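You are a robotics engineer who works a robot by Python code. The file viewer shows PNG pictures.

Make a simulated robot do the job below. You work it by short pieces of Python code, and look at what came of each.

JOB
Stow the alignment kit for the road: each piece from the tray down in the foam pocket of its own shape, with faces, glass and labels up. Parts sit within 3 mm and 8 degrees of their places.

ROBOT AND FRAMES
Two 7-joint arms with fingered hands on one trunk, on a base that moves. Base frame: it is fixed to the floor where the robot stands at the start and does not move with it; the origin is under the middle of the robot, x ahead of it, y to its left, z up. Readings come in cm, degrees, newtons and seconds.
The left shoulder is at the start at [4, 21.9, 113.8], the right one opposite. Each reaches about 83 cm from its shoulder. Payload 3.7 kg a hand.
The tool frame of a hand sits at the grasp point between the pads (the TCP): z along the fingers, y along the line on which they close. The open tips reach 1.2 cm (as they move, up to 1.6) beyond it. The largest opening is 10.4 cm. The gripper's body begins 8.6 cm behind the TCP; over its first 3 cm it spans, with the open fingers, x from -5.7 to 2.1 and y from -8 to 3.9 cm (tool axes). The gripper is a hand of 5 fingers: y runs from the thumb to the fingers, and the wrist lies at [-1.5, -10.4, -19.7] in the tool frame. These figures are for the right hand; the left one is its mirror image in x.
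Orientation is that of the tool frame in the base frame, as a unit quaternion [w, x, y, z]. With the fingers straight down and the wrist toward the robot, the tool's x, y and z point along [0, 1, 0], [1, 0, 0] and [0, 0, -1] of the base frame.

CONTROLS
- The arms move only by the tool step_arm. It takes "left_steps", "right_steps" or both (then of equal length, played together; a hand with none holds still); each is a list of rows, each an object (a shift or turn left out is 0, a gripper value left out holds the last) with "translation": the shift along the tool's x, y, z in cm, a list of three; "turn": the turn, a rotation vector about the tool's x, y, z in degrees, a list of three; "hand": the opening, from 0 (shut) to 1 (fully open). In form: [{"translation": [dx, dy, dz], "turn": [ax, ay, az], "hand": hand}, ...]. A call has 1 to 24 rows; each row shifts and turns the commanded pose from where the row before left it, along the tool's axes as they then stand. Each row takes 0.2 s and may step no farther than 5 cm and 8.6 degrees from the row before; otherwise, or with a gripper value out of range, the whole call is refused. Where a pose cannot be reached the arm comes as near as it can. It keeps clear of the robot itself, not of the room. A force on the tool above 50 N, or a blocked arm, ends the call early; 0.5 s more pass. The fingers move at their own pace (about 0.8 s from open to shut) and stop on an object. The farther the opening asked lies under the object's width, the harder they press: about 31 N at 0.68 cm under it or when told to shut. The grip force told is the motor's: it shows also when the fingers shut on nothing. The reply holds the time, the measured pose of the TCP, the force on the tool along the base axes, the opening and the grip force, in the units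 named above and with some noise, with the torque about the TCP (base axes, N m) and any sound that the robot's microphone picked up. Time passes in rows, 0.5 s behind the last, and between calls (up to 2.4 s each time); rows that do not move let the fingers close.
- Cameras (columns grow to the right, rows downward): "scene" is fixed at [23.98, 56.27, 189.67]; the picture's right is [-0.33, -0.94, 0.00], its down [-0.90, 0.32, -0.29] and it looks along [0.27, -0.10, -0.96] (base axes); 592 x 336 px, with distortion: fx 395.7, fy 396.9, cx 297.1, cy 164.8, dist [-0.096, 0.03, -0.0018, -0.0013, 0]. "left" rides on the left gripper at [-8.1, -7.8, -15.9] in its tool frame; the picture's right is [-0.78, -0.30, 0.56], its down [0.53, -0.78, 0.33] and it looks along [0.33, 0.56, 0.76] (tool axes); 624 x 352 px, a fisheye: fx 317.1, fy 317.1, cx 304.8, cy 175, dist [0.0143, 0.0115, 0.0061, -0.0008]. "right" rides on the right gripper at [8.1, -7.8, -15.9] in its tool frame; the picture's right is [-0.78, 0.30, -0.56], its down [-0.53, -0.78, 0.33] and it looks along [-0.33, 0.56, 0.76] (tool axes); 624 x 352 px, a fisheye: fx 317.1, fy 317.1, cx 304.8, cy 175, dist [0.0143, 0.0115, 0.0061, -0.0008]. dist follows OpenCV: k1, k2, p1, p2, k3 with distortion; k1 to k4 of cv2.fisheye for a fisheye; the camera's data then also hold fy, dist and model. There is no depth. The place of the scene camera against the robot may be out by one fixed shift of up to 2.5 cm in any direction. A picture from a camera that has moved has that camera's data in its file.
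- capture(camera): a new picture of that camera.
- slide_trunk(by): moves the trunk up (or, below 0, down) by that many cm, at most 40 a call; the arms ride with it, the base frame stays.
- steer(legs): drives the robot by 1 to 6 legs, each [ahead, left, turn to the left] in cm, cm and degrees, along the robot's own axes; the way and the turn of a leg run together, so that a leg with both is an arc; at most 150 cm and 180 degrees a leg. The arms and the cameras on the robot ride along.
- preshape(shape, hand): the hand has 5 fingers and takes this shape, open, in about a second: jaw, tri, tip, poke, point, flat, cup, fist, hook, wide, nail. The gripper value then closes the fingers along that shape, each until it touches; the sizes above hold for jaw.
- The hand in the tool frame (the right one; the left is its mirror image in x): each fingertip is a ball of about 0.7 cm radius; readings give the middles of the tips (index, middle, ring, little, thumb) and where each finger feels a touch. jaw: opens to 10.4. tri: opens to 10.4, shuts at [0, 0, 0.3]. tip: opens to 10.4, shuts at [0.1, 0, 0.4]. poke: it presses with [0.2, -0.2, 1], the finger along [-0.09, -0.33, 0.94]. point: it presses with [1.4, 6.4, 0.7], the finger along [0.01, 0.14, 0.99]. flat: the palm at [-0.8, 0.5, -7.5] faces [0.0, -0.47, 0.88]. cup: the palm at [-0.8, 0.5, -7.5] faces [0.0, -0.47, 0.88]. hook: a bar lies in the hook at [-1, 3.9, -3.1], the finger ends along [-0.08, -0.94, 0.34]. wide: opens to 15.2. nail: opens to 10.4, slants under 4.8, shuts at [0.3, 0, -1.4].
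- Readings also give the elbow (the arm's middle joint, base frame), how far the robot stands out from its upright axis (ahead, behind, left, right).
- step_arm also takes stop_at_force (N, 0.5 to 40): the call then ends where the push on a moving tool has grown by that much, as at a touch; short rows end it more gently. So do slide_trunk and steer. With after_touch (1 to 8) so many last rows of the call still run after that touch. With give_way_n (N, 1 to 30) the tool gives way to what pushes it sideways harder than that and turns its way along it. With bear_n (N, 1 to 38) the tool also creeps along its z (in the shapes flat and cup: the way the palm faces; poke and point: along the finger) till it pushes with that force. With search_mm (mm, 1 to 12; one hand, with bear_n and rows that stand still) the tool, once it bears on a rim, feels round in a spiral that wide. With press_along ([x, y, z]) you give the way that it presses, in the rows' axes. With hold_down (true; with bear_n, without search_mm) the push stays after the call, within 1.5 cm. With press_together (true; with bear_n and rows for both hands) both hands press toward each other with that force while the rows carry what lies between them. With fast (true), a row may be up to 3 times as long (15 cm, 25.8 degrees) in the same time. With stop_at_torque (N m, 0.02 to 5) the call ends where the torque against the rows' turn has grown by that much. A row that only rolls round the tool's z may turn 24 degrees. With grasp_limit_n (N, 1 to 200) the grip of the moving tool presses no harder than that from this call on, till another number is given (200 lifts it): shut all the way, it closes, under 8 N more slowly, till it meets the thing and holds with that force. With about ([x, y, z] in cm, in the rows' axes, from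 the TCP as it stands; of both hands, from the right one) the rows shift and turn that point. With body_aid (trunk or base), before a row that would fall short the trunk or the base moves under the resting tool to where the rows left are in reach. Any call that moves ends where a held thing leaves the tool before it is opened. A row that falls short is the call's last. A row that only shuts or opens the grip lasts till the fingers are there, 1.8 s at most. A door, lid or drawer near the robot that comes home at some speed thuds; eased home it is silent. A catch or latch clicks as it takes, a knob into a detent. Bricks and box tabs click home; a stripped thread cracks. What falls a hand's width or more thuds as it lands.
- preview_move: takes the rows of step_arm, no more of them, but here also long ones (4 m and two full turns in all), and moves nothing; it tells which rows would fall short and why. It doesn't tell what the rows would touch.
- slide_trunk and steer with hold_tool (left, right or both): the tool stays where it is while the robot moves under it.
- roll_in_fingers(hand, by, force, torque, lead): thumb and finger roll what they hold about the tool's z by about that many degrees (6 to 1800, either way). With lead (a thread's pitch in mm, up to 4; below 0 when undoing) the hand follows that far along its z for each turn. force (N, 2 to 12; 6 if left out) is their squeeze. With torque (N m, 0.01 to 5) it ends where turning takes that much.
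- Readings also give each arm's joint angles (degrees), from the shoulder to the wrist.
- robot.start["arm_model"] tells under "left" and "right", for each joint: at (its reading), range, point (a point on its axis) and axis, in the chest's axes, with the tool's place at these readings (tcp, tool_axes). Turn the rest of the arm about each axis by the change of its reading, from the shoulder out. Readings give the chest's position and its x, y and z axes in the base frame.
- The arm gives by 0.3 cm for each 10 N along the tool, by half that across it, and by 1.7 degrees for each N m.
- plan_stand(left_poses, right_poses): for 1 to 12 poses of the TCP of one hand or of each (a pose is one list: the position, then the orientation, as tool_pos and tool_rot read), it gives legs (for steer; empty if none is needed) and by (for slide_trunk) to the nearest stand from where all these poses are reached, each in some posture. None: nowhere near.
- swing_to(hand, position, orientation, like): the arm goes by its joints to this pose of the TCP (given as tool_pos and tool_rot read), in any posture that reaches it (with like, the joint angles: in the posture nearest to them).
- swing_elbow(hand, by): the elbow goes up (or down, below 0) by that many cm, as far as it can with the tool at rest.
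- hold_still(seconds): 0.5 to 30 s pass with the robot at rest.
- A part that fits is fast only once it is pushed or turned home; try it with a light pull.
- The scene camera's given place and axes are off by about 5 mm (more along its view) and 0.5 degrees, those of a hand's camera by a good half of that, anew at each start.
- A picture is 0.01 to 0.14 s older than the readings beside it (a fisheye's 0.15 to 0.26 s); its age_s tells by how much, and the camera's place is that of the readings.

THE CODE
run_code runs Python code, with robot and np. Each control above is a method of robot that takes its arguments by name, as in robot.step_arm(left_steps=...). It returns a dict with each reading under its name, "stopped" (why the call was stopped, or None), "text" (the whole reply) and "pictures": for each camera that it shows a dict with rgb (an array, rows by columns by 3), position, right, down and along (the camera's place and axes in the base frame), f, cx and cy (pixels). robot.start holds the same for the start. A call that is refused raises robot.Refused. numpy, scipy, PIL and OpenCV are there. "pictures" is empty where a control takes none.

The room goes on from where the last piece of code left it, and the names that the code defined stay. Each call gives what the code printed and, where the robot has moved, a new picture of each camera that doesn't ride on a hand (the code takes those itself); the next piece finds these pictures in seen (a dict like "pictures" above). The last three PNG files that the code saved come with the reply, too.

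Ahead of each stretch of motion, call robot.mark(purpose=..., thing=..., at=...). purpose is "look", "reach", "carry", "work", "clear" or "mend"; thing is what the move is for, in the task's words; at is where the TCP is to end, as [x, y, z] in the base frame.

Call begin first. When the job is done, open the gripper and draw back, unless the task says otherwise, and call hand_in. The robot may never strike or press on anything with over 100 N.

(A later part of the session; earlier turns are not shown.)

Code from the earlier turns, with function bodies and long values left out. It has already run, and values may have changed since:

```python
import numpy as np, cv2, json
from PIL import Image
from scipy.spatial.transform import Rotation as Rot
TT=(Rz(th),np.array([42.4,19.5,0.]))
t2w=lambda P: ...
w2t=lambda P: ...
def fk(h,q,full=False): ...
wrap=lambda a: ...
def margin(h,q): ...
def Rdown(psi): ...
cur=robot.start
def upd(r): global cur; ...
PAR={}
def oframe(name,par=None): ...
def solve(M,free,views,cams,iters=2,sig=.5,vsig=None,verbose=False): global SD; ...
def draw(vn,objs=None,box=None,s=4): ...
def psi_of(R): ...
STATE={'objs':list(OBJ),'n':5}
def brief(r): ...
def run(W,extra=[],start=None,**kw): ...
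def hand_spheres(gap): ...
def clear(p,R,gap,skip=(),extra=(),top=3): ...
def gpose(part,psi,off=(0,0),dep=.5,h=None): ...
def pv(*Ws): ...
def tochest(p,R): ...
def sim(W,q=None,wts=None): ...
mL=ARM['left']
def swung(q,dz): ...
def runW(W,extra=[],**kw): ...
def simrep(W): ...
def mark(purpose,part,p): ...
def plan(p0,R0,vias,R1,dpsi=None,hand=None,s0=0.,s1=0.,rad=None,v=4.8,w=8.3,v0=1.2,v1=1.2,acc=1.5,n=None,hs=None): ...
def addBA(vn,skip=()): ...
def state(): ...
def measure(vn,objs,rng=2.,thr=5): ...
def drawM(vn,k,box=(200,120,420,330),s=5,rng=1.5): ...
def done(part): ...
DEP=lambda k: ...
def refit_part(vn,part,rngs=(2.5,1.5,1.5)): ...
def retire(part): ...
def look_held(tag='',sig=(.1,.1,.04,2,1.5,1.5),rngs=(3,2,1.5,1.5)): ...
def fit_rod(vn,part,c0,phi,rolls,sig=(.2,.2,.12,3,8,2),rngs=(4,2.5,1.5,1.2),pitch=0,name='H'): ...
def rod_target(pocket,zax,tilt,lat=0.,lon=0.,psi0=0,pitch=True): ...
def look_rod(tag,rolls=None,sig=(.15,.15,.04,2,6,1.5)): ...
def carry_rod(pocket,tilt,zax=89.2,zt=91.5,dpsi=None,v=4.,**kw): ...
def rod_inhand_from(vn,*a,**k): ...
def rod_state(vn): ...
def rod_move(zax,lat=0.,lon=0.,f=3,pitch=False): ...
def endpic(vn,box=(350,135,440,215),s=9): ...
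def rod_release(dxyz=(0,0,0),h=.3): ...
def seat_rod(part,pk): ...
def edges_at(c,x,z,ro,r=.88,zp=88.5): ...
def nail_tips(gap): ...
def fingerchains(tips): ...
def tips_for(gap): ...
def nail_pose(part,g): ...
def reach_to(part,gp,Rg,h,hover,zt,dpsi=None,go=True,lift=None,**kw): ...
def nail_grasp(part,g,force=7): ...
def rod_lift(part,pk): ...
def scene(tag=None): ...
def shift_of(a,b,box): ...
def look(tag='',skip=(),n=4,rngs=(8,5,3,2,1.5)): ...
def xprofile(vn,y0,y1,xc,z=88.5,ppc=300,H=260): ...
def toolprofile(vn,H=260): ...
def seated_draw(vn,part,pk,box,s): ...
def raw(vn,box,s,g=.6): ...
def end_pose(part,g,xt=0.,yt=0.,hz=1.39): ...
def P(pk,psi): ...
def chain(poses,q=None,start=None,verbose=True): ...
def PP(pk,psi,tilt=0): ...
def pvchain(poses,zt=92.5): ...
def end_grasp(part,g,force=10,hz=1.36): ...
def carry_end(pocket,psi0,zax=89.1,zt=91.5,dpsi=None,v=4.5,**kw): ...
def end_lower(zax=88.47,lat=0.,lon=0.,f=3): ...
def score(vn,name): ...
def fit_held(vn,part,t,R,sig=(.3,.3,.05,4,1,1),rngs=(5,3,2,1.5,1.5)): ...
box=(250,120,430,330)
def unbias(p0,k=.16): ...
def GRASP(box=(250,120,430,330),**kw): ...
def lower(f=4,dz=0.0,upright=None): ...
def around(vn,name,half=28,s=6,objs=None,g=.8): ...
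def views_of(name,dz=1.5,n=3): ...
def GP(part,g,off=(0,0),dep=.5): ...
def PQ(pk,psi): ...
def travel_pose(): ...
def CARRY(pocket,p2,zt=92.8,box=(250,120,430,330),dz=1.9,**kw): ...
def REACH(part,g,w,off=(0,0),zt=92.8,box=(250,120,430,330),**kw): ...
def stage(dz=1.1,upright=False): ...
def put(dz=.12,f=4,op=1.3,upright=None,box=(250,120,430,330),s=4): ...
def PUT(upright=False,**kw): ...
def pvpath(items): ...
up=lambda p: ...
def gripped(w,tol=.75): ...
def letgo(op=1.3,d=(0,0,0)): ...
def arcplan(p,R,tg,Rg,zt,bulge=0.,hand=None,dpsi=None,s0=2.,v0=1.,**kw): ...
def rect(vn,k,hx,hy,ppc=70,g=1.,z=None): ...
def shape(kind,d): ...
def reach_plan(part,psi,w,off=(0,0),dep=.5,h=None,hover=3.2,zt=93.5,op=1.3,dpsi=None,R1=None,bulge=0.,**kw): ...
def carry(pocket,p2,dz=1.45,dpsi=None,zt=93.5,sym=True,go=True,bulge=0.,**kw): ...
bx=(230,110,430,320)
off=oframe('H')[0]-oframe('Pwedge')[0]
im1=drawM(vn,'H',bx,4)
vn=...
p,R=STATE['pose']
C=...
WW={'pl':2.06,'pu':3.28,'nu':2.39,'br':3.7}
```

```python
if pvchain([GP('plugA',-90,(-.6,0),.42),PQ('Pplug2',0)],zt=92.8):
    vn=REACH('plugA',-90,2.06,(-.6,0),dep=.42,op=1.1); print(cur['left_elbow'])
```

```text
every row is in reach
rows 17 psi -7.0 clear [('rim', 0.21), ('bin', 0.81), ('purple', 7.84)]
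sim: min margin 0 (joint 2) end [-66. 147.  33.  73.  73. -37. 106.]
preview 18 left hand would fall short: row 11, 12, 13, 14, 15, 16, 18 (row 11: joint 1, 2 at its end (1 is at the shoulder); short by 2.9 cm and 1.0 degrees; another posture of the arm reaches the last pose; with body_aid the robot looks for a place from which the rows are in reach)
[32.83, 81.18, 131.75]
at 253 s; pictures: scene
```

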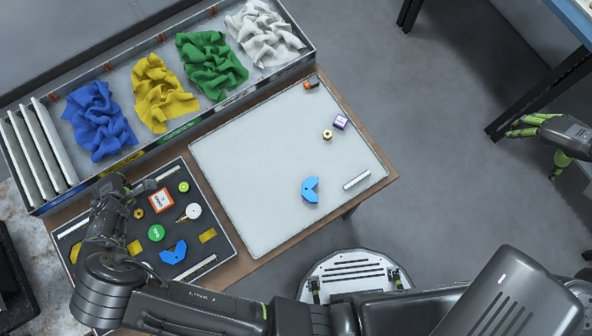

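```python
q=np.array(cur['left_joint angles'])
for by in(-10,-15,-20,-25):
    q2=swung(q,by); print(by,np.round(q2))
    chain([GP('plugA',-90,(-.6,0),.42),PQ('Pplug2',0),GP('purple',0),PQ('Ppurple',0),GP('nutA',90),PQ('Phex2',0)],q=q2)
    chain([GP('brA',180,(-.75,0)),PQ('Pbr1',0)],q=q2)
```

```text
-10 [-40. 120. -23.  83.  65.  -0.  79.]
plugA      rows 18 minmargin 0 endmargin 0 [-66. 147.  31.  73.  73. -37. 107.]
Pplug2     rows 16 minmargin 0 endmargin 9 [-52.  47.  40. 135.  35. -66.  43.]
purple     rows 15 minmargin 0 endmargin 0 [-66. 147.  42.  91.  82. -69. 150.]
Ppurple    rows 19 minmargin 0 endmargin 11 [-55.  52.  56. 100.  66. -52.   6.]
nutA       rows 18 minmargin 0 endmargin 0 [-66. 147.  40. 104.  61. -63. 139.]
Phex2      rows 19 minmargin 0 endmargin 4 [-62.  42.  66.  97.  77. -52. -13.]
brA        rows 15 minmargin 0 endmargin 0 [-66. 147.  41. 118.  84. -79. 172.]
Pbr1       rows 18 minmargin 0 endmargin 17 [-49.  73.  43.  55. 103. -44. -30.]
-15 [-40. 120. -23.  83.  65.  -0.  79.]
plugA      rows 18 minmargin 0 endmargin 0 [-66. 147.  31.  73.  73. -37. 107.]
Pplug2     rows 16 minmargin 0 endmargin 9 [-52.  47.  40. 135.  35. -66.  43.]
purple     rows 15 minmargin 0 endmargin 0 [-66. 147.  42.  91.  82. -69. 150.]
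Ppurple    rows 19 minmargin 0 endmargin 11 [-55.  52.  56. 100.  66. -52.   6.]
nutA       rows 18 minmargin 0 endmargin 0 [-66. 147.  40. 104.  61. -63. 139.]
Phex2      rows 19 minmargin 0 endmargin 4 [-62.  42.  66.  97.  77. -52. -13.]
brA        rows 15 minmargin 0 endmargin 0 [-66. 147.  41. 118.  84. -79. 172.]
Pbr1       rows 18 minmargin 0 endmargin 17 [-49.  73.  43.  55. 103. -44. -30.]
-20 [-40. 120. -23.  83.  65.  -0.  79.]
plugA      rows 18 minmargin 0 endmargin 0 [-66. 147.  31.  73.  73. -37. 107.]
Pplug2     rows 16 minmargin 0 endmargin 9 [-52.  47.  40. 135.  35. -66.  43.]
purple     rows 15 minmargin 0 endmargin 0 [-66. 147.  42.  91.  82. -69. 150.]
Ppurple    rows 19 minmargin 0 endmargin 11 [-55.  52.  56. 100.  66. -52.   6.]
nutA       rows 18 minmargin 0 endmargin 0 [-66. 147.  40. 104.  61. -63. 139.]
Phex2      rows 19 minmargin 0 endmargin 4 [-62.  42.  66.  97.  77. -52. -13.]
brA        rows 15 minmargin 0 endmargin 0 [-66. 147.  41. 118.  84. -79. 172.]
Pbr1       rows 18 minmargin 0 endmargin 17 [-49.  73.  43.  55. 103. -44. -30.]
-25 [-40. 120. -23.  83.  65.  -0.  79.]
plugA      rows 18 minmargin 0 endmargin 0 [-66. 147.  31.  73.  73. -37. 107.]
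Pplug2     rows 16 minmargin 0 endmargin 9 [-52.  47.  40. 135.  35. -66.  43.]
purple     rows 15 minmargin 0 endmargin 0 [-66. 147.  42.  91.  82. -69. 150.]
Ppurple    rows 19 minmargin 0 endmargin 11 [-55.  52.  56. 100.  66. -52.   6.]
nutA       rows 18 minmargin 0 endmargin 0 [-66. 147.  40. 104.  61. -63. 139.]
Phex2      rows 19 minmargin 0 endmargin 4 [-62.  42.  66.  97.  77. -52. -13.]
brA        rows 15 minmargin 0 endmargin 0 [-66. 147.  41. 118.  84. -79. 172.]
Pbr1       rows 18 minmargin 0 endmargin 17 [-49.  73.  43.  55. 103. -44. -30.]
at 253 s; pictures: none, as the robot has not moved
```

```python
from scipy.optimize import least_squares
def family(p,R,n=150):
    pc,Rc=tochest(p,R); rng=mL['rng']; out=[]
    def f(q): a,B=fk('left',q); return np.r_[(a-pc),Rot.from_matrix(B@Rc.T).as_rotvec()*30]
    rs=np.random.RandomState(0)
    for i in range(n):
        s=least_squares(f,rs.uniform(rng[:,0],rng[:,1]),bounds=(rng[:,0],rng[:,1]),max_nfev=60)
        if s.cost<1e-4:
            e=fk('left',s.x,True)[2][3]; ew=np.array(cur['chest axes']).T@e+cur['chest position']; out.append((np.round(w2t(ew),1),np.round(s.x)))
    return sorted(out,key=lambda x:-x[0][2])
F=family(STATE['pose'][0]+[0,0,3.6],STATE['pose'][1],100)
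for e,q_ in F[::2]: print(e,q_)
sh=np.array(cur['chest axes']).T@fk('left',q,True)[2][1]+cur['chest position']; print('shoulder',w2t(sh),'elbow now',w2t(np.array(cur['left_elbow'])),w2t(np.array(cur['chest axes']).T@fk('left',q,True)[2][3]+cur['chest position']))
```

```text
[  7.4  55.5 135.3] [-46. 135. -36.  85.  87.  15.  74.]
[  6.   57.9 135.2] [139.  49. 147.  84.  77.   9.  78.]
[  6.1  57.8 135.2] [ 139.   49.  147.   84. -102.  -10. -102.]
[  6.2  57.6 135.2] [138.  49. 147.  84.  79.  10.  77.]
[  3.9  61.4 134.2] [-34. 123. -29.  84.  -1.   3. 147.]
[  3.7  61.6 134.1] [-33. 123. -29.  85. 164.  -3. -19.]
[  3.7  61.6 134.1] [-34. 123. -29.  85. 164.  -3. -18.]
[  3.6  61.8 134. ] [-33. 122. -28.  84. -25.   3. 170.]
[  3.2  62.3 133.8] [ -32.  121.  -28.   84.  -46.    4. -171.]
[  0.6  66.  131.1] [-22. 112. -25.  85.  94. -14.  38.]
[ -1.   68.  128.6] [-13. 106. -25.  85.  86. -22.  38.]
[ -2.   69.  126.7] [ -4. 102. -28.  85.  82. -27.  37.]
[ -2.9  69.8 124.7] [ 11.  98. -37.  85.  79. -32.  35.]
[ -3.3  70.1 123.8] [ 22.  96. -46.  85.  77. -34.  34.]
[ -3.4  70.2 123.4] [ 27.  96. -50.  85.  77. -35.  34.]
[ -3.8  70.5 122.3] [  52.   94.  -72.   84. -105.   37. -147.]
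[ -3.9  70.6 121.7] [  66.   94.  -84.   84. -106.   38. -148.]
[ -4.5  70.8 119.8] [ 113.   95. -127.   85.   71.  -42.   31.]
[ 13.4  37.6 116.6] [ 82.  14.  99.  84. -46. -72. -78.]
[ -5.3  70.6 115.4] [-31.  78.  27.  85.  65. -51.  26.]
[ -5.5  70.1 113.4] [-23.  74.  25.  85.  62. -55.  23.]
[ 12.5  37.6 112.5] [ 73.  14.  91.  84. -39. -78. -71.]
[  9.6  40.  105.3] [ 57.  15.  76.  84. -23. -87. -56.]
[  8.7  41.1 103.7] [ 52.  17.  73.  84. 161.  88. 128.]
[ -4.5  64.5 103.4] [  1.  53.  31.  84.  43. -75.   7.]
[-2.  58.5 99.3] [ 13.  41.  39.  84.  29. -84.  -7.]
[ 1.8 51.2 98.1] [ 27.  29.  50.  84.  11. -90. -23.]
shoulder [-17.73  41.91 121.36] elbow now [  4.77  62.24 131.75] [  4.58  62.07 131.68]
at 253 s; pictures: none, as the robot has not moved
```

```python
st=(STATE['pose'][0]+[0,0,3.55],STATE['pose'][1])
for q2 in([-4,102,-28,85,82,-27,37],[27,96,-50,85,77,-35,34],[66,94,-84,84,74,-38,32],[-23,74,25,85,62,-55,23]):
    print(q2); chain([GP('plugA',-90,(-.6,0),.42),PQ('Pplug2',0),GP('purple',0),PQ('Ppurple',0),GP('nutA',90),PQ('Phex2',0)],q=np.array(q2,float),start=st)
    chain([GP('brA',180,(-.75,0)),PQ('Pbr1',0)],q=np.array(q2,float),start=st)
```

```text
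[-4, 102, -28, 85, 82, -27, 37]
plugA      rows 17 minmargin 23 endmargin 23 [ 54.  -0. -30.  50.  -1. -72.  44.]
Pplug2     rows 16 minmargin 6 endmargin 9 [-47.  44.  40. 135.  35. -69.  38.]
purple     rows 15 minmargin 0 endmargin 8 [  40.  -11.  -32.   71.  -25. -107.   78.]
Ppurple    rows 19 minmargin 0 endmargin 24 [-42.  47.  56. 100.  60. -62.  -0.]
nutA       rows 18 minmargin 2 endmargin 11 [  32.    5.  -36.   96.  -12. -104.   62.]
Phex2      rows 19 minmargin 1 endmargin 9 [-57.  40.  67.  97.  74. -57. -14.]
brA        rows 14 minmargin 0 endmargin 0 [  75.   30. -101.  115.   63. -115.  169.]
Pbr1       rows 18 minmargin 0 endmargin 28 [  86.   99. -118.   55.  136.  -33.  -40.]
[27, 96, -50, 85, 77, -35, 34]
plugA      rows 17 minmargin 29 endmargin 29 [ 60.   6. -49.  50.  15. -71.  53.]
Pplug2     rows 16 minmargin 6 endmargin 9 [ 17. 112. -66. 135.  10. -40. 111.]
purple     rows 15 minmargin 0 endmargin 5 [  52.    1.  -56.   71.    4. -110.   97.]
Ppurple    rows 19 minmargin 0 endmargin 33 [ 24. 114. -79. 100.  43.  -2.  73.]
nutA       rows 18 minmargin 5 endmargin 12 [  47.   19.  -60.   96.   12. -103.   85.]
Phex2      rows 19 minmargin 4 endmargin 26 [  46.  121. -103.   97.    7.    8.   98.]
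brA        rows 14 minmargin 0 endmargin 0 [  75.   30. -102.  115.   64. -115.  169.]
Pbr1       rows 18 minmargin 0 endmargin 28 [  86.   99. -118.   55.  136.  -33.  -40.]
[66, 94, -84, 84, 74, -38, 32]
plugA      rows 17 minmargin 35 endmargin 35 [ 72.  12. -82.  50.  40. -64.  67.]
Pplug2     rows 16 minmargin 6 endmargin 9 [ 56. 109. -96. 135.  21. -44.  90.]
purple     rows 15 minmargin 3 endmargin 11 [  68.    7.  -82.   71.   34. -104.  115.]
Ppurple    rows 19 minmargin 4 endmargin 34 [ 46. 113. -91. 100.  77. -11.  31.]
nutA       rows 18 minmargin 13 endmargin 18 [ 64.  24. -82.  96.  30. -97. 101.]
Phex2      rows 19 minmargin 6 endmargin 28 [ 31. 119. -97.  97.  55.  12.  56.]
brA        rows 14 minmargin 0 endmargin 1 [  76.   30. -102.  115.   64. -114.  170.]
Pbr1       rows 18 minmargin 0 endmargin 28 [  86.   99. -118.   55.  136.  -33.  -40.]
[-23, 74, 25, 85, 62, -55, 23]
plugA      rows 17 minmargin 22 endmargin 22 [ 54.  -1. -28.  50.  -2. -72.  43.]
Pplug2     rows 16 minmargin 6 endmargin 9 [-46.  42.  39. 135.  35. -70.  37.]
purple     rows 15 minmargin 0 endmargin 8 [  40.  -12.  -31.   71.  -27. -107.   77.]
Ppurple    rows 19 minmargin 0 endmargin 25 [-41.  46.  56. 100.  60. -63.  -1.]
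nutA       rows 18 minmargin 2 endmargin 12 [  31.    4.  -35.   96.  -13. -103.   60.]
Phex2      rows 19 minmargin 1 endmargin 10 [-56.  40.  67.  97.  74. -58. -15.]
brA        rows 14 minmargin 0 endmargin 0 [   6.  -23.  -13.  115.  -66. -113.   64.]
Pbr1       rows 18 minmargin 0 endmargin 49 [-12.  59.  51.  55.  63. -66. -33.]
at 253 s; pictures: none, as the robot has not moved
```

```python
p,R=STATE['pose']; mark('reach','plugA',GP('plugA',-90,(-.6,0),.42)[1])
r=run([(p+[0,dy,z],R,None) for dy,z in((0,1.),(0,2.5),(-.3,3.4),(-.6,3.6))])
r=upd(robot.swing_elbow(hand='left',by=-9)); brief(r); print(r['left_elbow'],r['text'][:200])
vn=look('elbow down'); addBA(vn)
vn=REACH('plugA',-90,2.06,(-.6,0),dep=.42,op=1.1,zt=STATE['pose'][0][2]+.01); print(cur['left_elbow'])
```

```text
t 254.6 stopped None tcp [33.99 63.58 92.91] F [0.1, -0.8, -1.0] gap 2.82 grip 0.1 q [-37.4, 128.1, -30.6, 85.9, 67.7, 4.6, 83.6]
t 255.9 stopped None tcp [33.93 63.48 92.82] F [0.4, -0.3, 0.3] gap 2.82 grip 0.0 q [-56.3, 146.4, -44.5, 86.0, 101.3, 29.3, 75.0]
    left hand out of reach, approached as far as the arm can : row 1
[41.36, 69.77, 134.64] t: 255.9
left_tool_pos: [60.94, 89.05, 92.82]
left_tool_rot: [-0.002, 0.59, 0.808, -0.002]
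left_wrist_force: [0.4, -0.3, 0.3]
left_moment: [0.02, 0.0, 0.0]
left_finger_gap: 2.82
left_gripper_force: 0.
L103 elbow down fit 599 0.35 adj [-0.15  0.07  0.01 -0.15 -0.21  0.02] tcp [33.82 63.53 92.89] psi 4.59 tilt [-0.01 -0.06]
rows 16 psi -7.0 clear [('rim', 0.21), ('bin', 0.81), ('purple', 7.84)]
sim: min margin 0 (joint 2) end [-66. 147. -11. 102. 164.  27.  46.]
preview 17 left hand would fall short: row 5, 6, 7, 8, 9, 10, 11, 12, 13, 14 (row 5: joint 2, 5 at its end (1 is at the shoulder); short by 4.7 cm and 1.0 degrees; another posture of the arm reaches the last pose; with body_aid the robot looks for a place from which the rows are in reach)
[41.36, 69.77, 134.64]
at 256 s; pictures: scene
```

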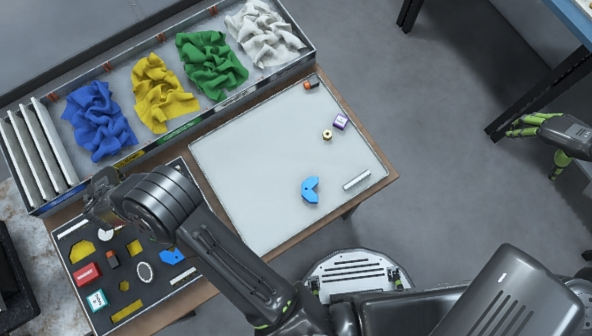

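```python
def tabpose(q):
    p,R=fk('left',q); Cx=np.array(cur['chest axes']).T; return w2t(Cx@p+cur['chest position']),TT[0].T@Cx@R
def swingcheck(q0,q1,gap=3.):
    S=hand_spheres(gap); P=[];zs=[];xs=[];tl=[]
    for u in np.linspace(0,1,21):
        p,R=tabpose(q0+(q1-q0)*u); C=S[:,:3]@R.T+p; P.append(p); zs.append((C[:,2]-S[:,3]).min()); low=C[:,2]-S[:,3]<95; xs.append((C[low,0]+S[low,3]).max() if low.any() else 0); tl.append(np.degrees(np.arccos(-R[2,2])))
    P=np.array(P); d=P[-1]-P[0]; L=np.linalg.norm(d); e=P-P[0]; dev=np.linalg.norm(e-np.outer(np.clip(e@d/L**2,0,1),d),axis=1).max()
    return dict(dev=round(dev,1),zmin=round(min(zs),1),zmax=round(P[:,2].max(),1),xmax=round(max(xs),1),tilt=round(max(tl))),P
q0=np.array(cur['left_joint angles']); print(tabpose(q0)[0],STATE['pose'][0])
CAND=[]
for nm,tg,psi in(('y55',(32,55,94),0),('y45',(32,45,95),0),('y30',(32,30,95),-3),('plugA',(35.5,5,96),-7),('nutA',(20.2,10.5,96),7),('purple',(21.5,5.2,96),29)):
    F=[f for f in family(np.array(tg,float),Rdown(psi),60) if f[1][5]<-15 and margin('left',f[1][None])[0]>12]
    R_=sorted([(swingcheck(q0,f[1])[0],f[1],f[0]) for f in F],key=lambda x:x[0]['dev'])
    for c in R_[:3]: print(nm,c[0],c[1],c[2]); CAND.append((nm,tg,psi,c[1]))
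```

```text
[33.78 63.32 92.96] [33.82 63.53 92.89]
y55 {'dev': np.float64(4.0), 'zmin': np.float64(89.5), 'zmax': np.float64(93.9), 'xmax': np.float64(38.1), 'tilt': 6} [-21. 115. -19.  99.  64. -21.  70.] [  0.9  64.9 132.8]
y55 {'dev': np.float64(4.9), 'zmin': np.float64(89.1), 'zmax': np.float64(93.6), 'xmax': np.float64(38.1), 'tilt': 5} [ -8. 102. -19.  99.  65. -34.  56.] [ -1.5  68.6 127.2]
y55 {'dev': np.float64(8.7), 'zmin': np.float64(84.2), 'zmax': np.float64(93.8), 'xmax': np.float64(38.4), 'tilt': 7} [ 10.  39.  30.  99.  30. -89.   5.] [-3.2 57.9 98. ]
y45 {'dev': np.float64(7.6), 'zmin': np.float64(86.2), 'zmax': np.float64(94.9), 'xmax': np.float64(38.1), 'tilt': 12} [-36. 120.   3. 106.  57. -34.  85.] [  4.2  61.7 132.9]
y45 {'dev': np.float64(9.4), 'zmin': np.float64(84.1), 'zmax': np.float64(98.8), 'xmax': np.float64(41.7), 'tilt': 27} [ 36.   2.  42. 106. -11. -98. -23.] [ 1.3 35.5 96.6]
y45 {'dev': np.float64(9.7), 'zmin': np.float64(83.6), 'zmax': np.float64(97.6), 'xmax': np.float64(41.7), 'tilt': 24} [ 34.   4.  40. 106.  -9. -99. -20.] [ 1.  36.8 96.1]
y30 {'dev': np.float64(14.8), 'zmin': np.float64(79.0), 'zmax': np.float64(95.0), 'xmax': np.float64(41.2), 'tilt': 18} [ 36.  -8.  24. 103. -20. -95.  -8.] [-1.4 29.9 96.7]
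y30 {'dev': np.float64(16.5), 'zmin': np.float64(77.7), 'zmax': np.float64(95.2), 'xmax': np.float64(39.5), 'tilt': 12} [ 33.   1.  15. 103. -12. -98.   2.] [-0.5 34.5 95.6]
y30 {'dev': np.float64(17.4), 'zmin': np.float64(78.1), 'zmax': np.float64(94.5), 'xmax': np.float64(38.1), 'tilt': 16} [ 44.  51. -40. 103.  34. -86.  56.] [  6.9  56.4 107.4]
plugA {'dev': np.float64(21.1), 'zmin': np.float64(71.6), 'zmax': np.float64(96.4), 'xmax': np.float64(45.1), 'tilt': 4} [ 56.  -9.  -8.  59. -17. -83.  29.] [  4.1  25.1 105.3]
plugA {'dev': np.float64(22.0), 'zmin': np.float64(70.6), 'zmax': np.float64(96.1), 'xmax': np.float64(44.4), 'tilt': 4} [ 56.  -7. -13.  59. -13. -83.  32.] [  4.8  26.1 105.4]
plugA {'dev': np.float64(22.1), 'zmin': np.float64(70.6), 'zmax': np.float64(96.8), 'xmax': np.float64(44.4), 'tilt': 4} [ 57.  -6. -15.  59. -11. -84.  33.] [  5.2  26.5 105.4]
nutA {'dev': np.float64(29.2), 'zmin': np.float64(68.3), 'zmax': np.float64(96.4), 'xmax': np.float64(38.1), 'tilt': 39} [ 84.  26. -92. 101.  48. -98. 108.] [ 13.8  39.7 117.9]
nutA {'dev': np.float64(29.3), 'zmin': np.float64(68.2), 'zmax': np.float64(96.0), 'xmax': np.float64(38.1), 'tilt': 39} [ 82.  26. -90. 101.  47. -99. 107.] [ 13.8  39.8 117.2]
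at 256 s; pictures: none, as the robot has not moved
```

```python
def ik_near(p,R,ql,w=.02):
    pc,Rc=tochest(np.array(p,float),R); ql=np.array(ql,float)
    def f(q): a,B=fk('left',q); return np.r_[(a-pc)*10,Rot.from_matrix(B@Rc.T).as_rotvec()*300,(q-ql)*w]
    return least_squares(f,ql,bounds=(mL['rng'][:,0],mL['rng'][:,1])).x
for tg in((33,61,95),(32,59,96),(32,57,97),(31,55,98)):
    for ql in([-13,106,-25,85,86,-22,38],[5,98,-28,90,75,-32,42],[25,94,-42,92,72,-38,42]):
        q1=ik_near(tg,Rdown(3),ql); c,P=swingcheck(q0,q1); print(tg,np.round(q1),c,'path z',np.round(P[::4,2],1),'x',np.round(P[::5,0],1))
        st=(np.array(tg,float),Rdown(3)); g=GP('plugA',-90,(-.6,0),.42); W=plan(*st,[np.r_[g[1][:2],93],g[1]],g[2],s1=1.,rad=[(5,2.5)]); Q=sim(W,q1); print('      to plugA margin %.0f'%margin('left',Q).min(),np.round(Q[-1]))
```

```text
(33, 61, 95) [-10. 110. -27.  92.  81. -22.  47.] {'dev': np.float64(2.8), 'zmin': np.float64(91.9), 'zmax': np.float64(95.0), 'xmax': np.float64(38.1), 'tilt': 1} path z [93.  93.5 93.6 93.6 94.  95. ] x [33.8 32.8 32.1 32.2 33. ]
      to plugA margin 0 [-66. 147.  32.  73.  73. -37. 107.]
(33, 61, 95) [  5. 103. -32.  92.  76. -32.  43.] {'dev': np.float64(5.2), 'zmin': np.float64(91.9), 'zmax': np.float64(95.0), 'xmax': np.float64(38.1), 'tilt': 2} path z [93.  94.3 94.4 94.1 94.  95. ] x [33.8 32.4 31.4 31.5 33. ]
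      to plugA margin 24 [ 55.   1. -33.  50.   2. -72.  45.]
(33, 61, 95) [ 24.  98. -45.  92.  73. -37.  40.] {'dev': np.float64(8.8), 'zmin': np.float64(91.9), 'zmax': np.float64(96.2), 'xmax': np.float64(38.1), 'tilt': 4} path z [93.  95.8 96.  94.9 94.  95. ] x [33.8 32.1 30.3 30.5 33. ]
      to plugA margin 28 [ 58.   5. -44.  50.  11. -71.  51.]
(32, 59, 96) [ -6. 112. -28.  97.  75. -25.  54.] {'dev': np.float64(3.1), 'zmin': np.float64(91.9), 'zmax': np.float64(96.0), 'xmax': np.float64(38.1), 'tilt': 2} path z [93.  93.4 93.5 93.7 94.4 96. ] x [33.8 32.1 31.  31.  32. ]
      to plugA margin 0 [-66. 147.  32.  73.  73. -37. 107.]
(32, 59, 96) [  6. 105. -32.  97.  73. -33.  49.] {'dev': np.float64(4.8), 'zmin': np.float64(91.9), 'zmax': np.float64(96.0), 'xmax': np.float64(38.1), 'tilt': 2} path z [93.  94.1 94.1 94.  94.4 96. ] x [33.8 31.8 30.4 30.5 32. ]
      to plugA margin 24 [ 55.   1. -32.  50.   1. -72.  45.]
(32, 59, 96) [ 24. 100. -44.  97.  70. -40.  46.] {'dev': np.float64(8.0), 'zmin': np.float64(91.9), 'zmax': np.float64(96.0), 'xmax': np.float64(38.1), 'tilt': 3} path z [93.  95.5 95.6 94.6 94.3 96. ] x [33.8 31.4 29.4 29.5 32. ]
      to plugA margin 28 [ 58.   5. -44.  50.  11. -71.  51.]
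(32, 57, 97) [ -7. 112. -24.  99.  73. -29.  57.] {'dev': np.float64(2.9), 'zmin': np.float64(91.9), 'zmax': np.float64(97.0), 'xmax': np.float64(38.1), 'tilt': 3} path z [93.  93.1 93.1 93.5 94.7 97. ] x [33.8 31.8 30.7 30.9 32. ]
      to plugA margin 0 [-66. 147.  32.  73.  73. -37. 107.]
(32, 57, 97) [  6. 104. -29.  99.  70. -38.  52.] {'dev': np.float64(4.2), 'zmin': np.float64(91.9), 'zmax': np.float64(97.0), 'xmax': np.float64(38.1), 'tilt': 3} path z [93.  93.6 93.6 93.6 94.6 97. ] x [33.8 31.5 30.1 30.3 32. ]
      to plugA margin 24 [ 55.   1. -31.  50.   0. -72.  44.]
(32, 57, 97) [ 25.  98. -41.  99.  68. -44.  48.] {'dev': np.float64(7.3), 'zmin': np.float64(91.9), 'zmax': np.float64(97.0), 'xmax': np.float64(38.1), 'tilt': 2} path z [93.  95.1 95.  94.2 94.5 97. ] x [33.8 31.1 29.  29.4 32. ]
      to plugA margin 27 [ 58.   5. -43.  50.  10. -72.  50.]
(31, 55, 98) [ -4. 112. -24. 104.  70. -32.  62.] {'dev': np.float64(3.5), 'zmin': np.float64(91.7), 'zmax': np.float64(98.0), 'xmax': np.float64(38.1), 'tilt': 4} path z [93.  93.  93.  93.5 95.1 98. ] x [33.8 31.3 29.8 29.8 31. ]
      to plugA margin 0 [-66. 147.  32.  73.  73. -37. 107.]
(31, 55, 98) [  7. 105. -28. 104.  68. -41.  56.] {'dev': np.float64(4.5), 'zmin': np.float64(91.9), 'zmax': np.float64(98.0), 'xmax': np.float64(38.1), 'tilt': 4} path z [93.  93.4 93.2 93.5 94.9 98. ] x [33.8 30.9 29.2 29.4 31. ]
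      to plugA margin 22 [ 55.   0. -31.  50.   0. -72.  44.]
(31, 55, 98) [ 26.  99. -40. 104.  65. -48.  52.] {'dev': np.float64(6.9), 'zmin': np.float64(91.9), 'zmax': np.float64(98.0), 'xmax': np.float64(38.1), 'tilt': 4} path z [93.  94.7 94.5 93.9 94.7 98. ] x [33.8 30.5 28.2 28.5 31. ]
      to plugA margin 26 [ 58.   5. -43.  50.  10. -72.  50.]
at 256 s; pictures: none, as the robot has not moved
```

```python
tg=np.array([32,57,97.]); Rg=Rdown(3); q1=ik_near(tg,Rg,[20,100,-38,99,69,-42,49]); print(np.round(q1),swingcheck(q0,q1)[0])
def quat(Rw): x,y,z,w=Rot.from_matrix(Rw).as_quat(); return [float(w),float(x),float(y),float(z)]
print('check',quat(TT[0]@STATE['pose'][1]),cur['left_tool_rot'],t2w(STATE['pose'][0]),cur['left_tool_pos'])
mark('reach','plugA',GP('plugA',-90,(-.6,0),.42)[1])
r=upd(robot.swing_to(hand='left',position=[float(v) for v in t2w(tg)],orientation=quat(TT[0]@Rg),like=[float(v) for v in q1])); brief(r); print(r['left_elbow'])
vn=look('after swing'); addBA(vn)
```

```text
[ 20.  99. -37.  99.  68. -43.  49.] {'dev': np.float64(6.3), 'zmin': np.float64(91.9), 'zmax': np.float64(97.0), 'xmax': np.float64(38.1), 'tilt': 3}
check [-0.0012024091414139556, 0.5893751774402712, 0.8078581182569836, -0.0008456924918518923] [-0.002, 0.59, 0.808, -0.002] [60.82 89.07 92.89] [60.94, 89.05, 92.82]
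t 259.5 stopped None tcp [32.06 57.07 96.95] F [0.2, 0.2, 0.7] gap 2.82 grip 0.0 q [19.5, 99.9, -36.7, 99.6, 68.4, -43.3, 49.0]
[22.48, 87.01, 125.78]
L104 after swing fit 463 0.3 adj [ 0.04 -0.04  0.04 -0.02 -0.07  0.03] tcp [31.88 57.02 97.01] psi 3.09 tilt [-0.21 -0.32]
at 259 s; pictures: scene
```

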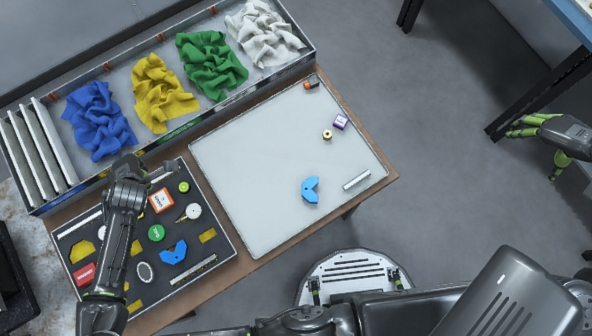

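```python
def REACH_HIGH(part,g,w,off=(0,0),dep=.5,op=1.2,hover=3.4,zt=93.):
    travel_pose(); p,R=STATE['pose']; psi=wrap(PAR[part+'.phi']+g); gp,Rg=gpose(part,psi,off,dep); hv_=gp+[0,0,hover]
    STATE['g']=dict(part=part,psi=psi,w=w,off=off,dep=dep,h=None,rel=oframe(part)[1].T@Rg,g=g,op=op)
    W=plan(p,R,[np.r_[hv_[:2],zt],hv_],Rg,hand=(STATE['hand'],(w+op)/10.25),s0=0,s1=1.,rad=[(4,2.)],v0=1.); simrep(W)
    if not pv(W,[(gp,Rg,None)]): return None
    mark('reach',part,gp); r=runW(W,extra=[{}]); STATE['hand']=(w+op)/10.25
    vn=look('over '+part,skip=[part]); refit_part(vn,part); print('tips',r['left_fingertips']); addBA(vn); unbias(p,.12)
    Image.fromarray(np.hstack([drawM(vn,part,box,4),raw(vn,box,4,1.)])).save('a.png'); return vn
box=(250,120,430,330); vn=REACH_HIGH('plugA',-90,2.06,(-.6,0),dep=.42,op=1.1)
```

```text
sim: min margin 26 (joint 6) end [ 59.   5. -39.  54.   9. -77.  47.]
preview 16 every row is in reach
t 263.5 stopped None tcp [35.96  5.03 90.51] F [-0.1, 0.2, -0.1] gap 3.17 grip 0.0 q [62.4, 8.5, -51.6, 54.3, 17.9, -75.3, 54.4]
Traceback (most recent call last):
  File "code165", line 9, in <module>
    box=(250,120,430,330); vn=REACH_HIGH('plugA',-90,2.06,(-.6,0),dep=.42,op=1.1)
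                              ~~~~~~~~~~^^^^^^^^^^^^^^^^^^^^^^^^^^^^^^^^^^^^^^^^^
  File "code165", line 7, in REACH_HIGH
    vn=look('over '+part,skip=[part]); refit_part(vn,part); print('tips',r['left_fingertips']); addBA(vn); unbias(p,.12)
  File "code74", line 7, in look
    for rng in rr: M=measure(vn,ob,rng); s=solve(M,[],[vn],[],sig=max(.4,rng/2.5),vsig=VSIG*[3,3,2,2,2,2])
                                           ~~~~~^^^^^^^^^^^^^^^^^^^^^^^^^^^^^^^^^^^^^^^^^^^^^^^^^^^^^^^^^^
  File "code15", line 64, in solve
    allr=np.concatenate(allr); sd=np.sqrt(np.diag(np.linalg.inv(H)))
ValueError: need at least one array to concatenate
at 263 s; pictures: scene
```

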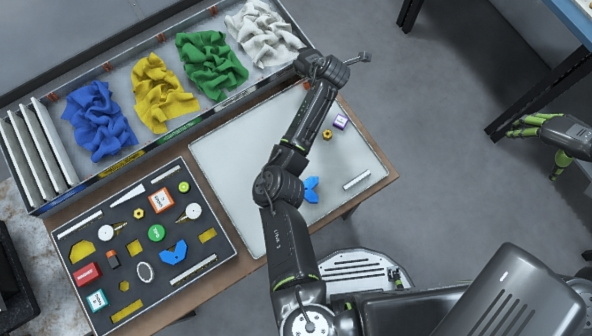

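```python
_solve0=solve
def solve(M,*a,**k):
    if not M: return (0,0.)
    return _solve0(M,*a,**k)
vn=look('over plugA'); refit_part(vn,'plugA'); addBA(vn); unbias(np.array([32,57,97.]),.12); print(cur['left_fingertips'])
Image.fromarray(np.hstack([draw(vn,['plugA','trayrim'],box,4),raw(vn,box,4,1.)])).save('a.png'); Image.fromarray(raw(vn,(0,0,624,352),2,1)).save('b.png')
```

```text
L106 over plugA fit 78 0.26 adj [-0.14  0.1  -0.12  0.02  0.04  0.06] tcp [35.79  5.19 90.58] psi -6.77 tilt [0.34 0.44]
refit plugA 80 0.23 [ 0.01 -0.   -0.51]
[[-0.86, 2.34, 0.34], [0.86, 2.39, 0.41], [2.5, -0.76, -5.53], [3.54, -0.89, -6.2], [0.0, -2.38, 0.31]]
at 263 s; pictures: a.png, b.png
```

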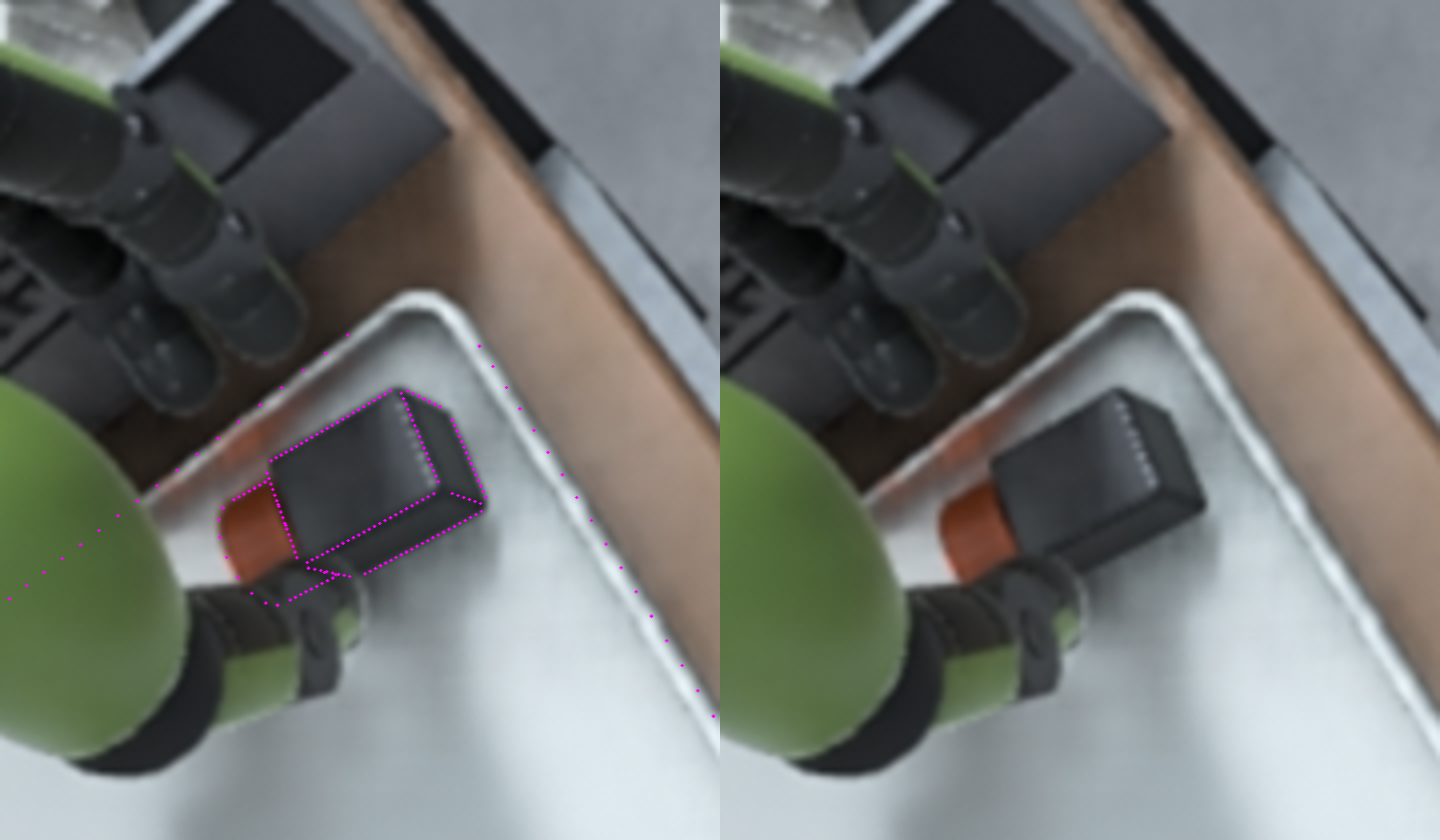

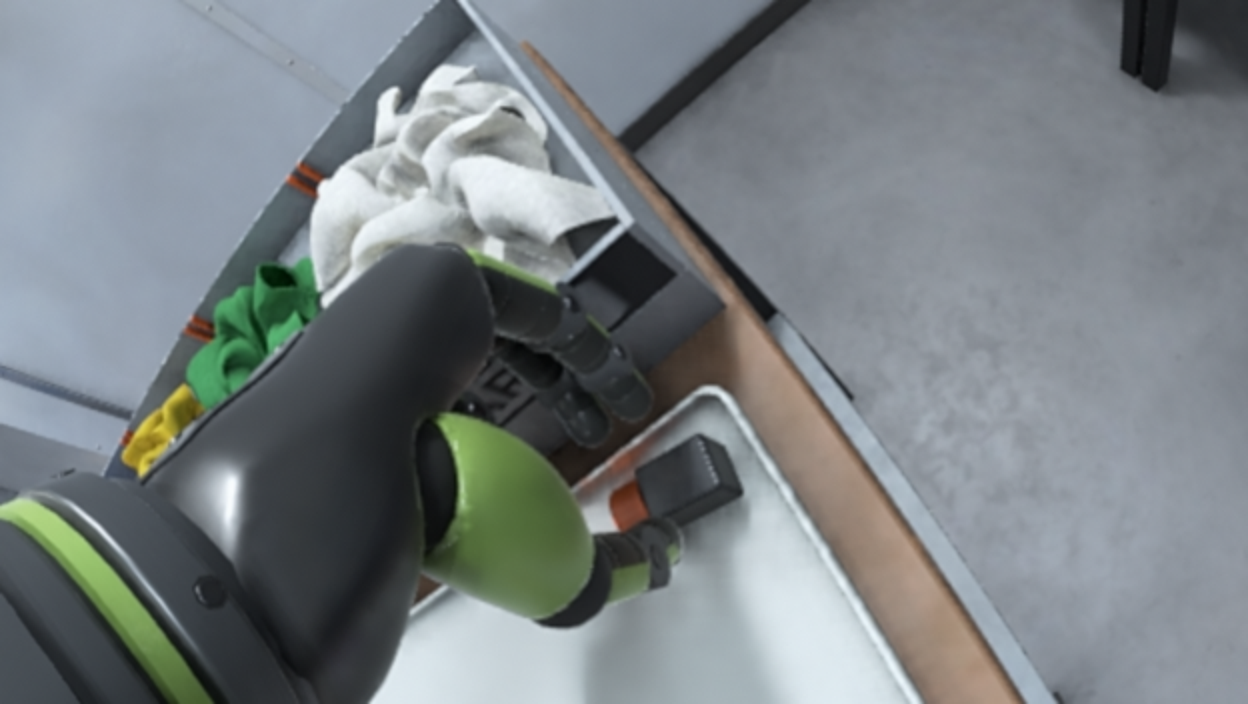

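```python
vn=GRASP(force=10,dxy=(0,-.08)); gripped(2.06)
```

```text
correction [ 0.05 -0.29 -3.02] -0.8 to [35.84  5.02 87.57]
t 266.8 stopped None tcp [36.01  4.66 87.69] F [0.1, 0.1, 0.0] gap 1.88 grip 10.5 q [60.7, 7.4, -51.7, 50.4, 17.4, -70.3, 53.9]
    left_mean force : [-0.08, -0.07, -0.01]
    left_touch : [[-0.85, 1.08, 0.45], [0.93, 1.15, 0.36], None, None, [0.07, -1.13, 0.35]]
    right_mean force : [0.23, 0.0, -0.08]
tips [[-0.8, 1.63, 0.45], [0.95, 1.62, 0.4], [2.51, -0.7, -6.18], [3.62, -0.78, -6.82], [-0.01, -1.64, 0.3]]
L107 gripped plugA fit 0 0.0 adj [0. 0. 0. 0. 0. 0.] tcp [35.97  4.9  87.77] psi -7.75 tilt [-0.1  -0.18]
held plugA 60 0.25 pose [36.06  5.62 85.52] phi 80.8 rx 0.5 ry 0.3 moved [0.06 0.02 0.01] dphi -1.6 in tool [ 0.74 -0.    2.25] scores [(28, np.float64(-1.6)), (28, np.float64(-1.6)), (27, np.float64(-1.5)), (27, np.float64(-1.8)), (27, np.float64(-1.8)), (27, np.float64(-1.3))]
grip ok
at 267 s; pictures: scene, a.png
```

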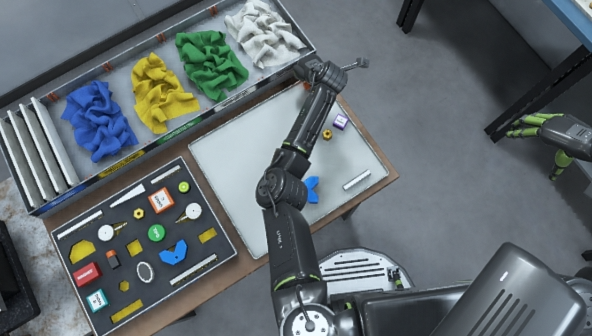

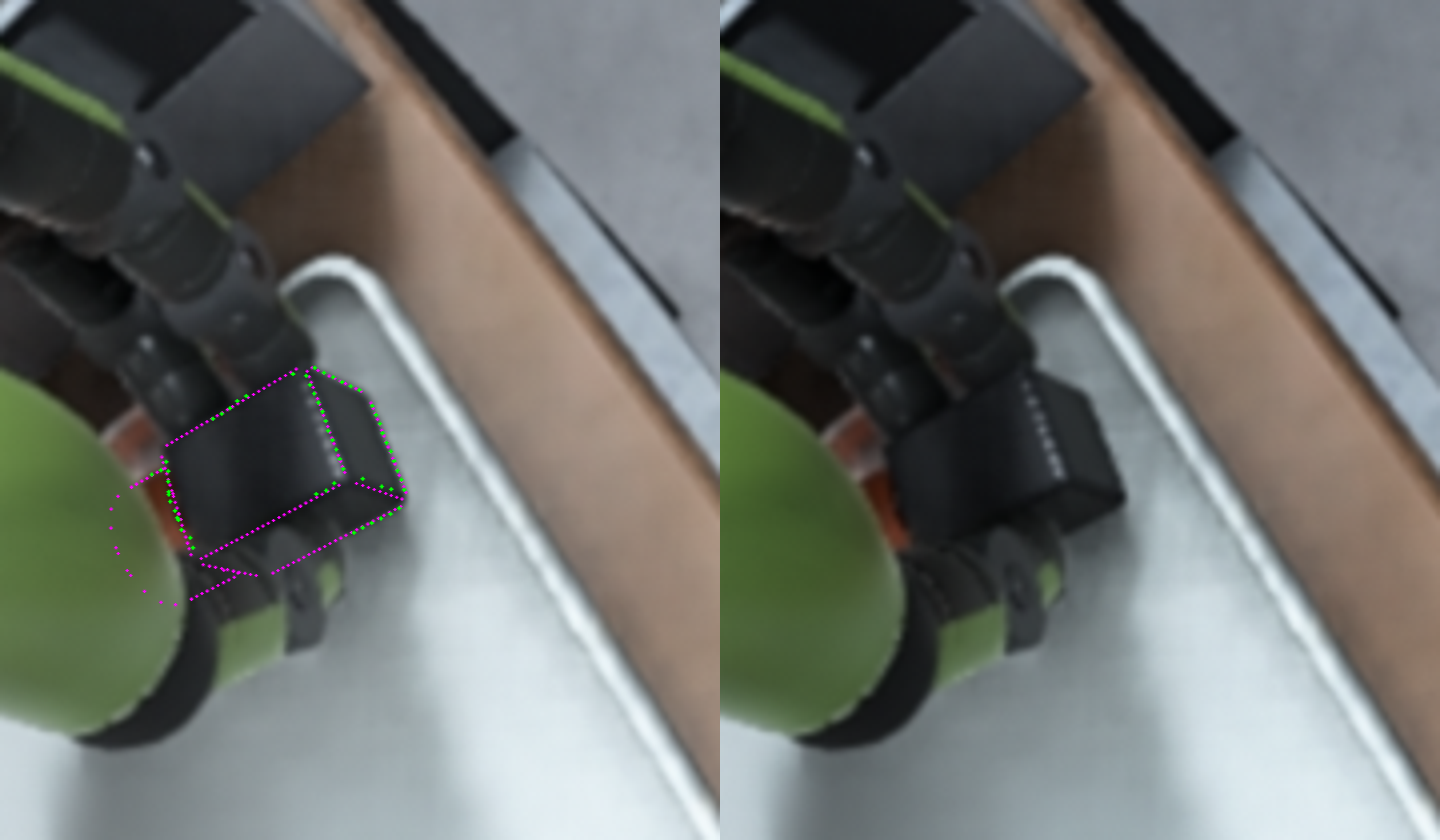

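```python
for vn,part in(('L66','plugB'),('L107','plugA')):
    t,Rp,_=oframe(part); fit_held(vn,part,t,Rp,sig=(.3,.3,.3,4,.5,.5)); print('   sd z',SD['H.z'])
fit_held('L107','plugA',t+[0,0,.1],Rp,sig=(.3,.3,.06,4,.7,.7))
```

```text
held plugB 69 0.25 pose [35.06 40.71 85.51] phi 99.3 rx 0.0 ry -0.2 moved [-0.2  -0.11  0.  ] dphi -1.1 in tool [ 0.6  -0.28  2.09] scores [(32, np.float64(-1.1)), (32, np.float64(-1.4)), (32, np.float64(-1.3)), (32, np.float64(-1.2)), (32, np.float64(-1.5)), (31, np.float64(-0.9))]
   sd z 0.11855870693510101
held plugA 67 0.18 pose [35.99  5.58 85.66] phi 80.8 rx 0.1 ry 0.1 moved [-0.01 -0.02  0.16] dphi -1.7 in tool [ 0.69 -0.07  2.1 ] scores [(29, np.float64(-1.7)), (29, np.float64(-1.6)), (29, np.float64(-1.6)), (29, np.float64(-1.5)), (29, np.float64(-1.4)), (29, np.float64(-1.1))]
   sd z 0.12546800907403902
held plugA 64 0.17 pose [36.01  5.6  85.62] phi 80.7 rx 0.1 ry 0.2 moved [ 0.02 -0.01  0.01] dphi -1.8 in tool [ 0.7  -0.05  2.15] scores [(29, np.float64(-1.8)), (29, np.float64(-1.8)), (29, np.float64(-1.7)), (29, np.float64(-1.6)), (29, np.float64(-1.5)), (28, np.float64(-1.3))]
at 267 s; pictures: none, as the robot has not moved
```

```python
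fit_held('L107','plugA',t+[0,0,.15],Rp,sig=(.3,.3,.06,4,.7,.7))
vn=CARRY('Pplug2',0)
```

```text
held plugA 70 0.21 pose [35.99  5.58 85.66] phi 81.0 rx 0.2 ry 0.2 moved [-0.01 -0.02  0.01] dphi -1.5 in tool [ 0.69 -0.07  2.1 ] scores [(30, np.float64(-1.5)), (29, np.float64(-1.3)), (29, np.float64(-1.6)), (29, np.float64(-1.6)), (29, np.float64(-1.5)), (29, np.float64(-1.1))]
rows 16 psi 1.3 clear [('s_dialB', 1.52), ('s_rodLB', 1.73), ('s_brB', 4.38)]
sim: min margin 5 (joint 4) end [ 19. 113. -65. 137.  16. -42. 107.]
preview 16 every row is in reach
t 271.2 stopped None tcp [13.92 51.05 90.9 ] F [0.1, 0.6, 0.0] gap 1.87 grip 10.1 q [14.2, 114.1, -60.3, 138.0, 16.0, -42.3, 109.6]
    left_touch : [[-0.84, 1.08, 0.4], [0.93, 1.1, 0.32], None, None, [0.03, -1.07, 0.4]]
L108 over Pplug2 fit 413 0.24 adj [-0.04  0.01  0.06  0.09  0.07 -0.01] tcp [13.89 51.2  90.88] psi 1.19 tilt [-0.08  0.15]
held plugA 55 0.11 pose [13.77 51.9  88.78] phi 89.9 rx 0.4 ry -0.2 moved [-0.04  0.01 -0.  ] dphi -0.0 in tool [ 0.7  -0.11  2.11] scores [(27, np.float64(-0.0)), (27, np.float64(-0.0)), (27, np.float64(-0.0)), (26, np.float64(0.2))]
  part at [13.77 51.9  88.78] phi 89.9
  off pocket [ 0.09 -0.03  1.75] dphi -0.2
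at 271 s; pictures: scene, a.png
```

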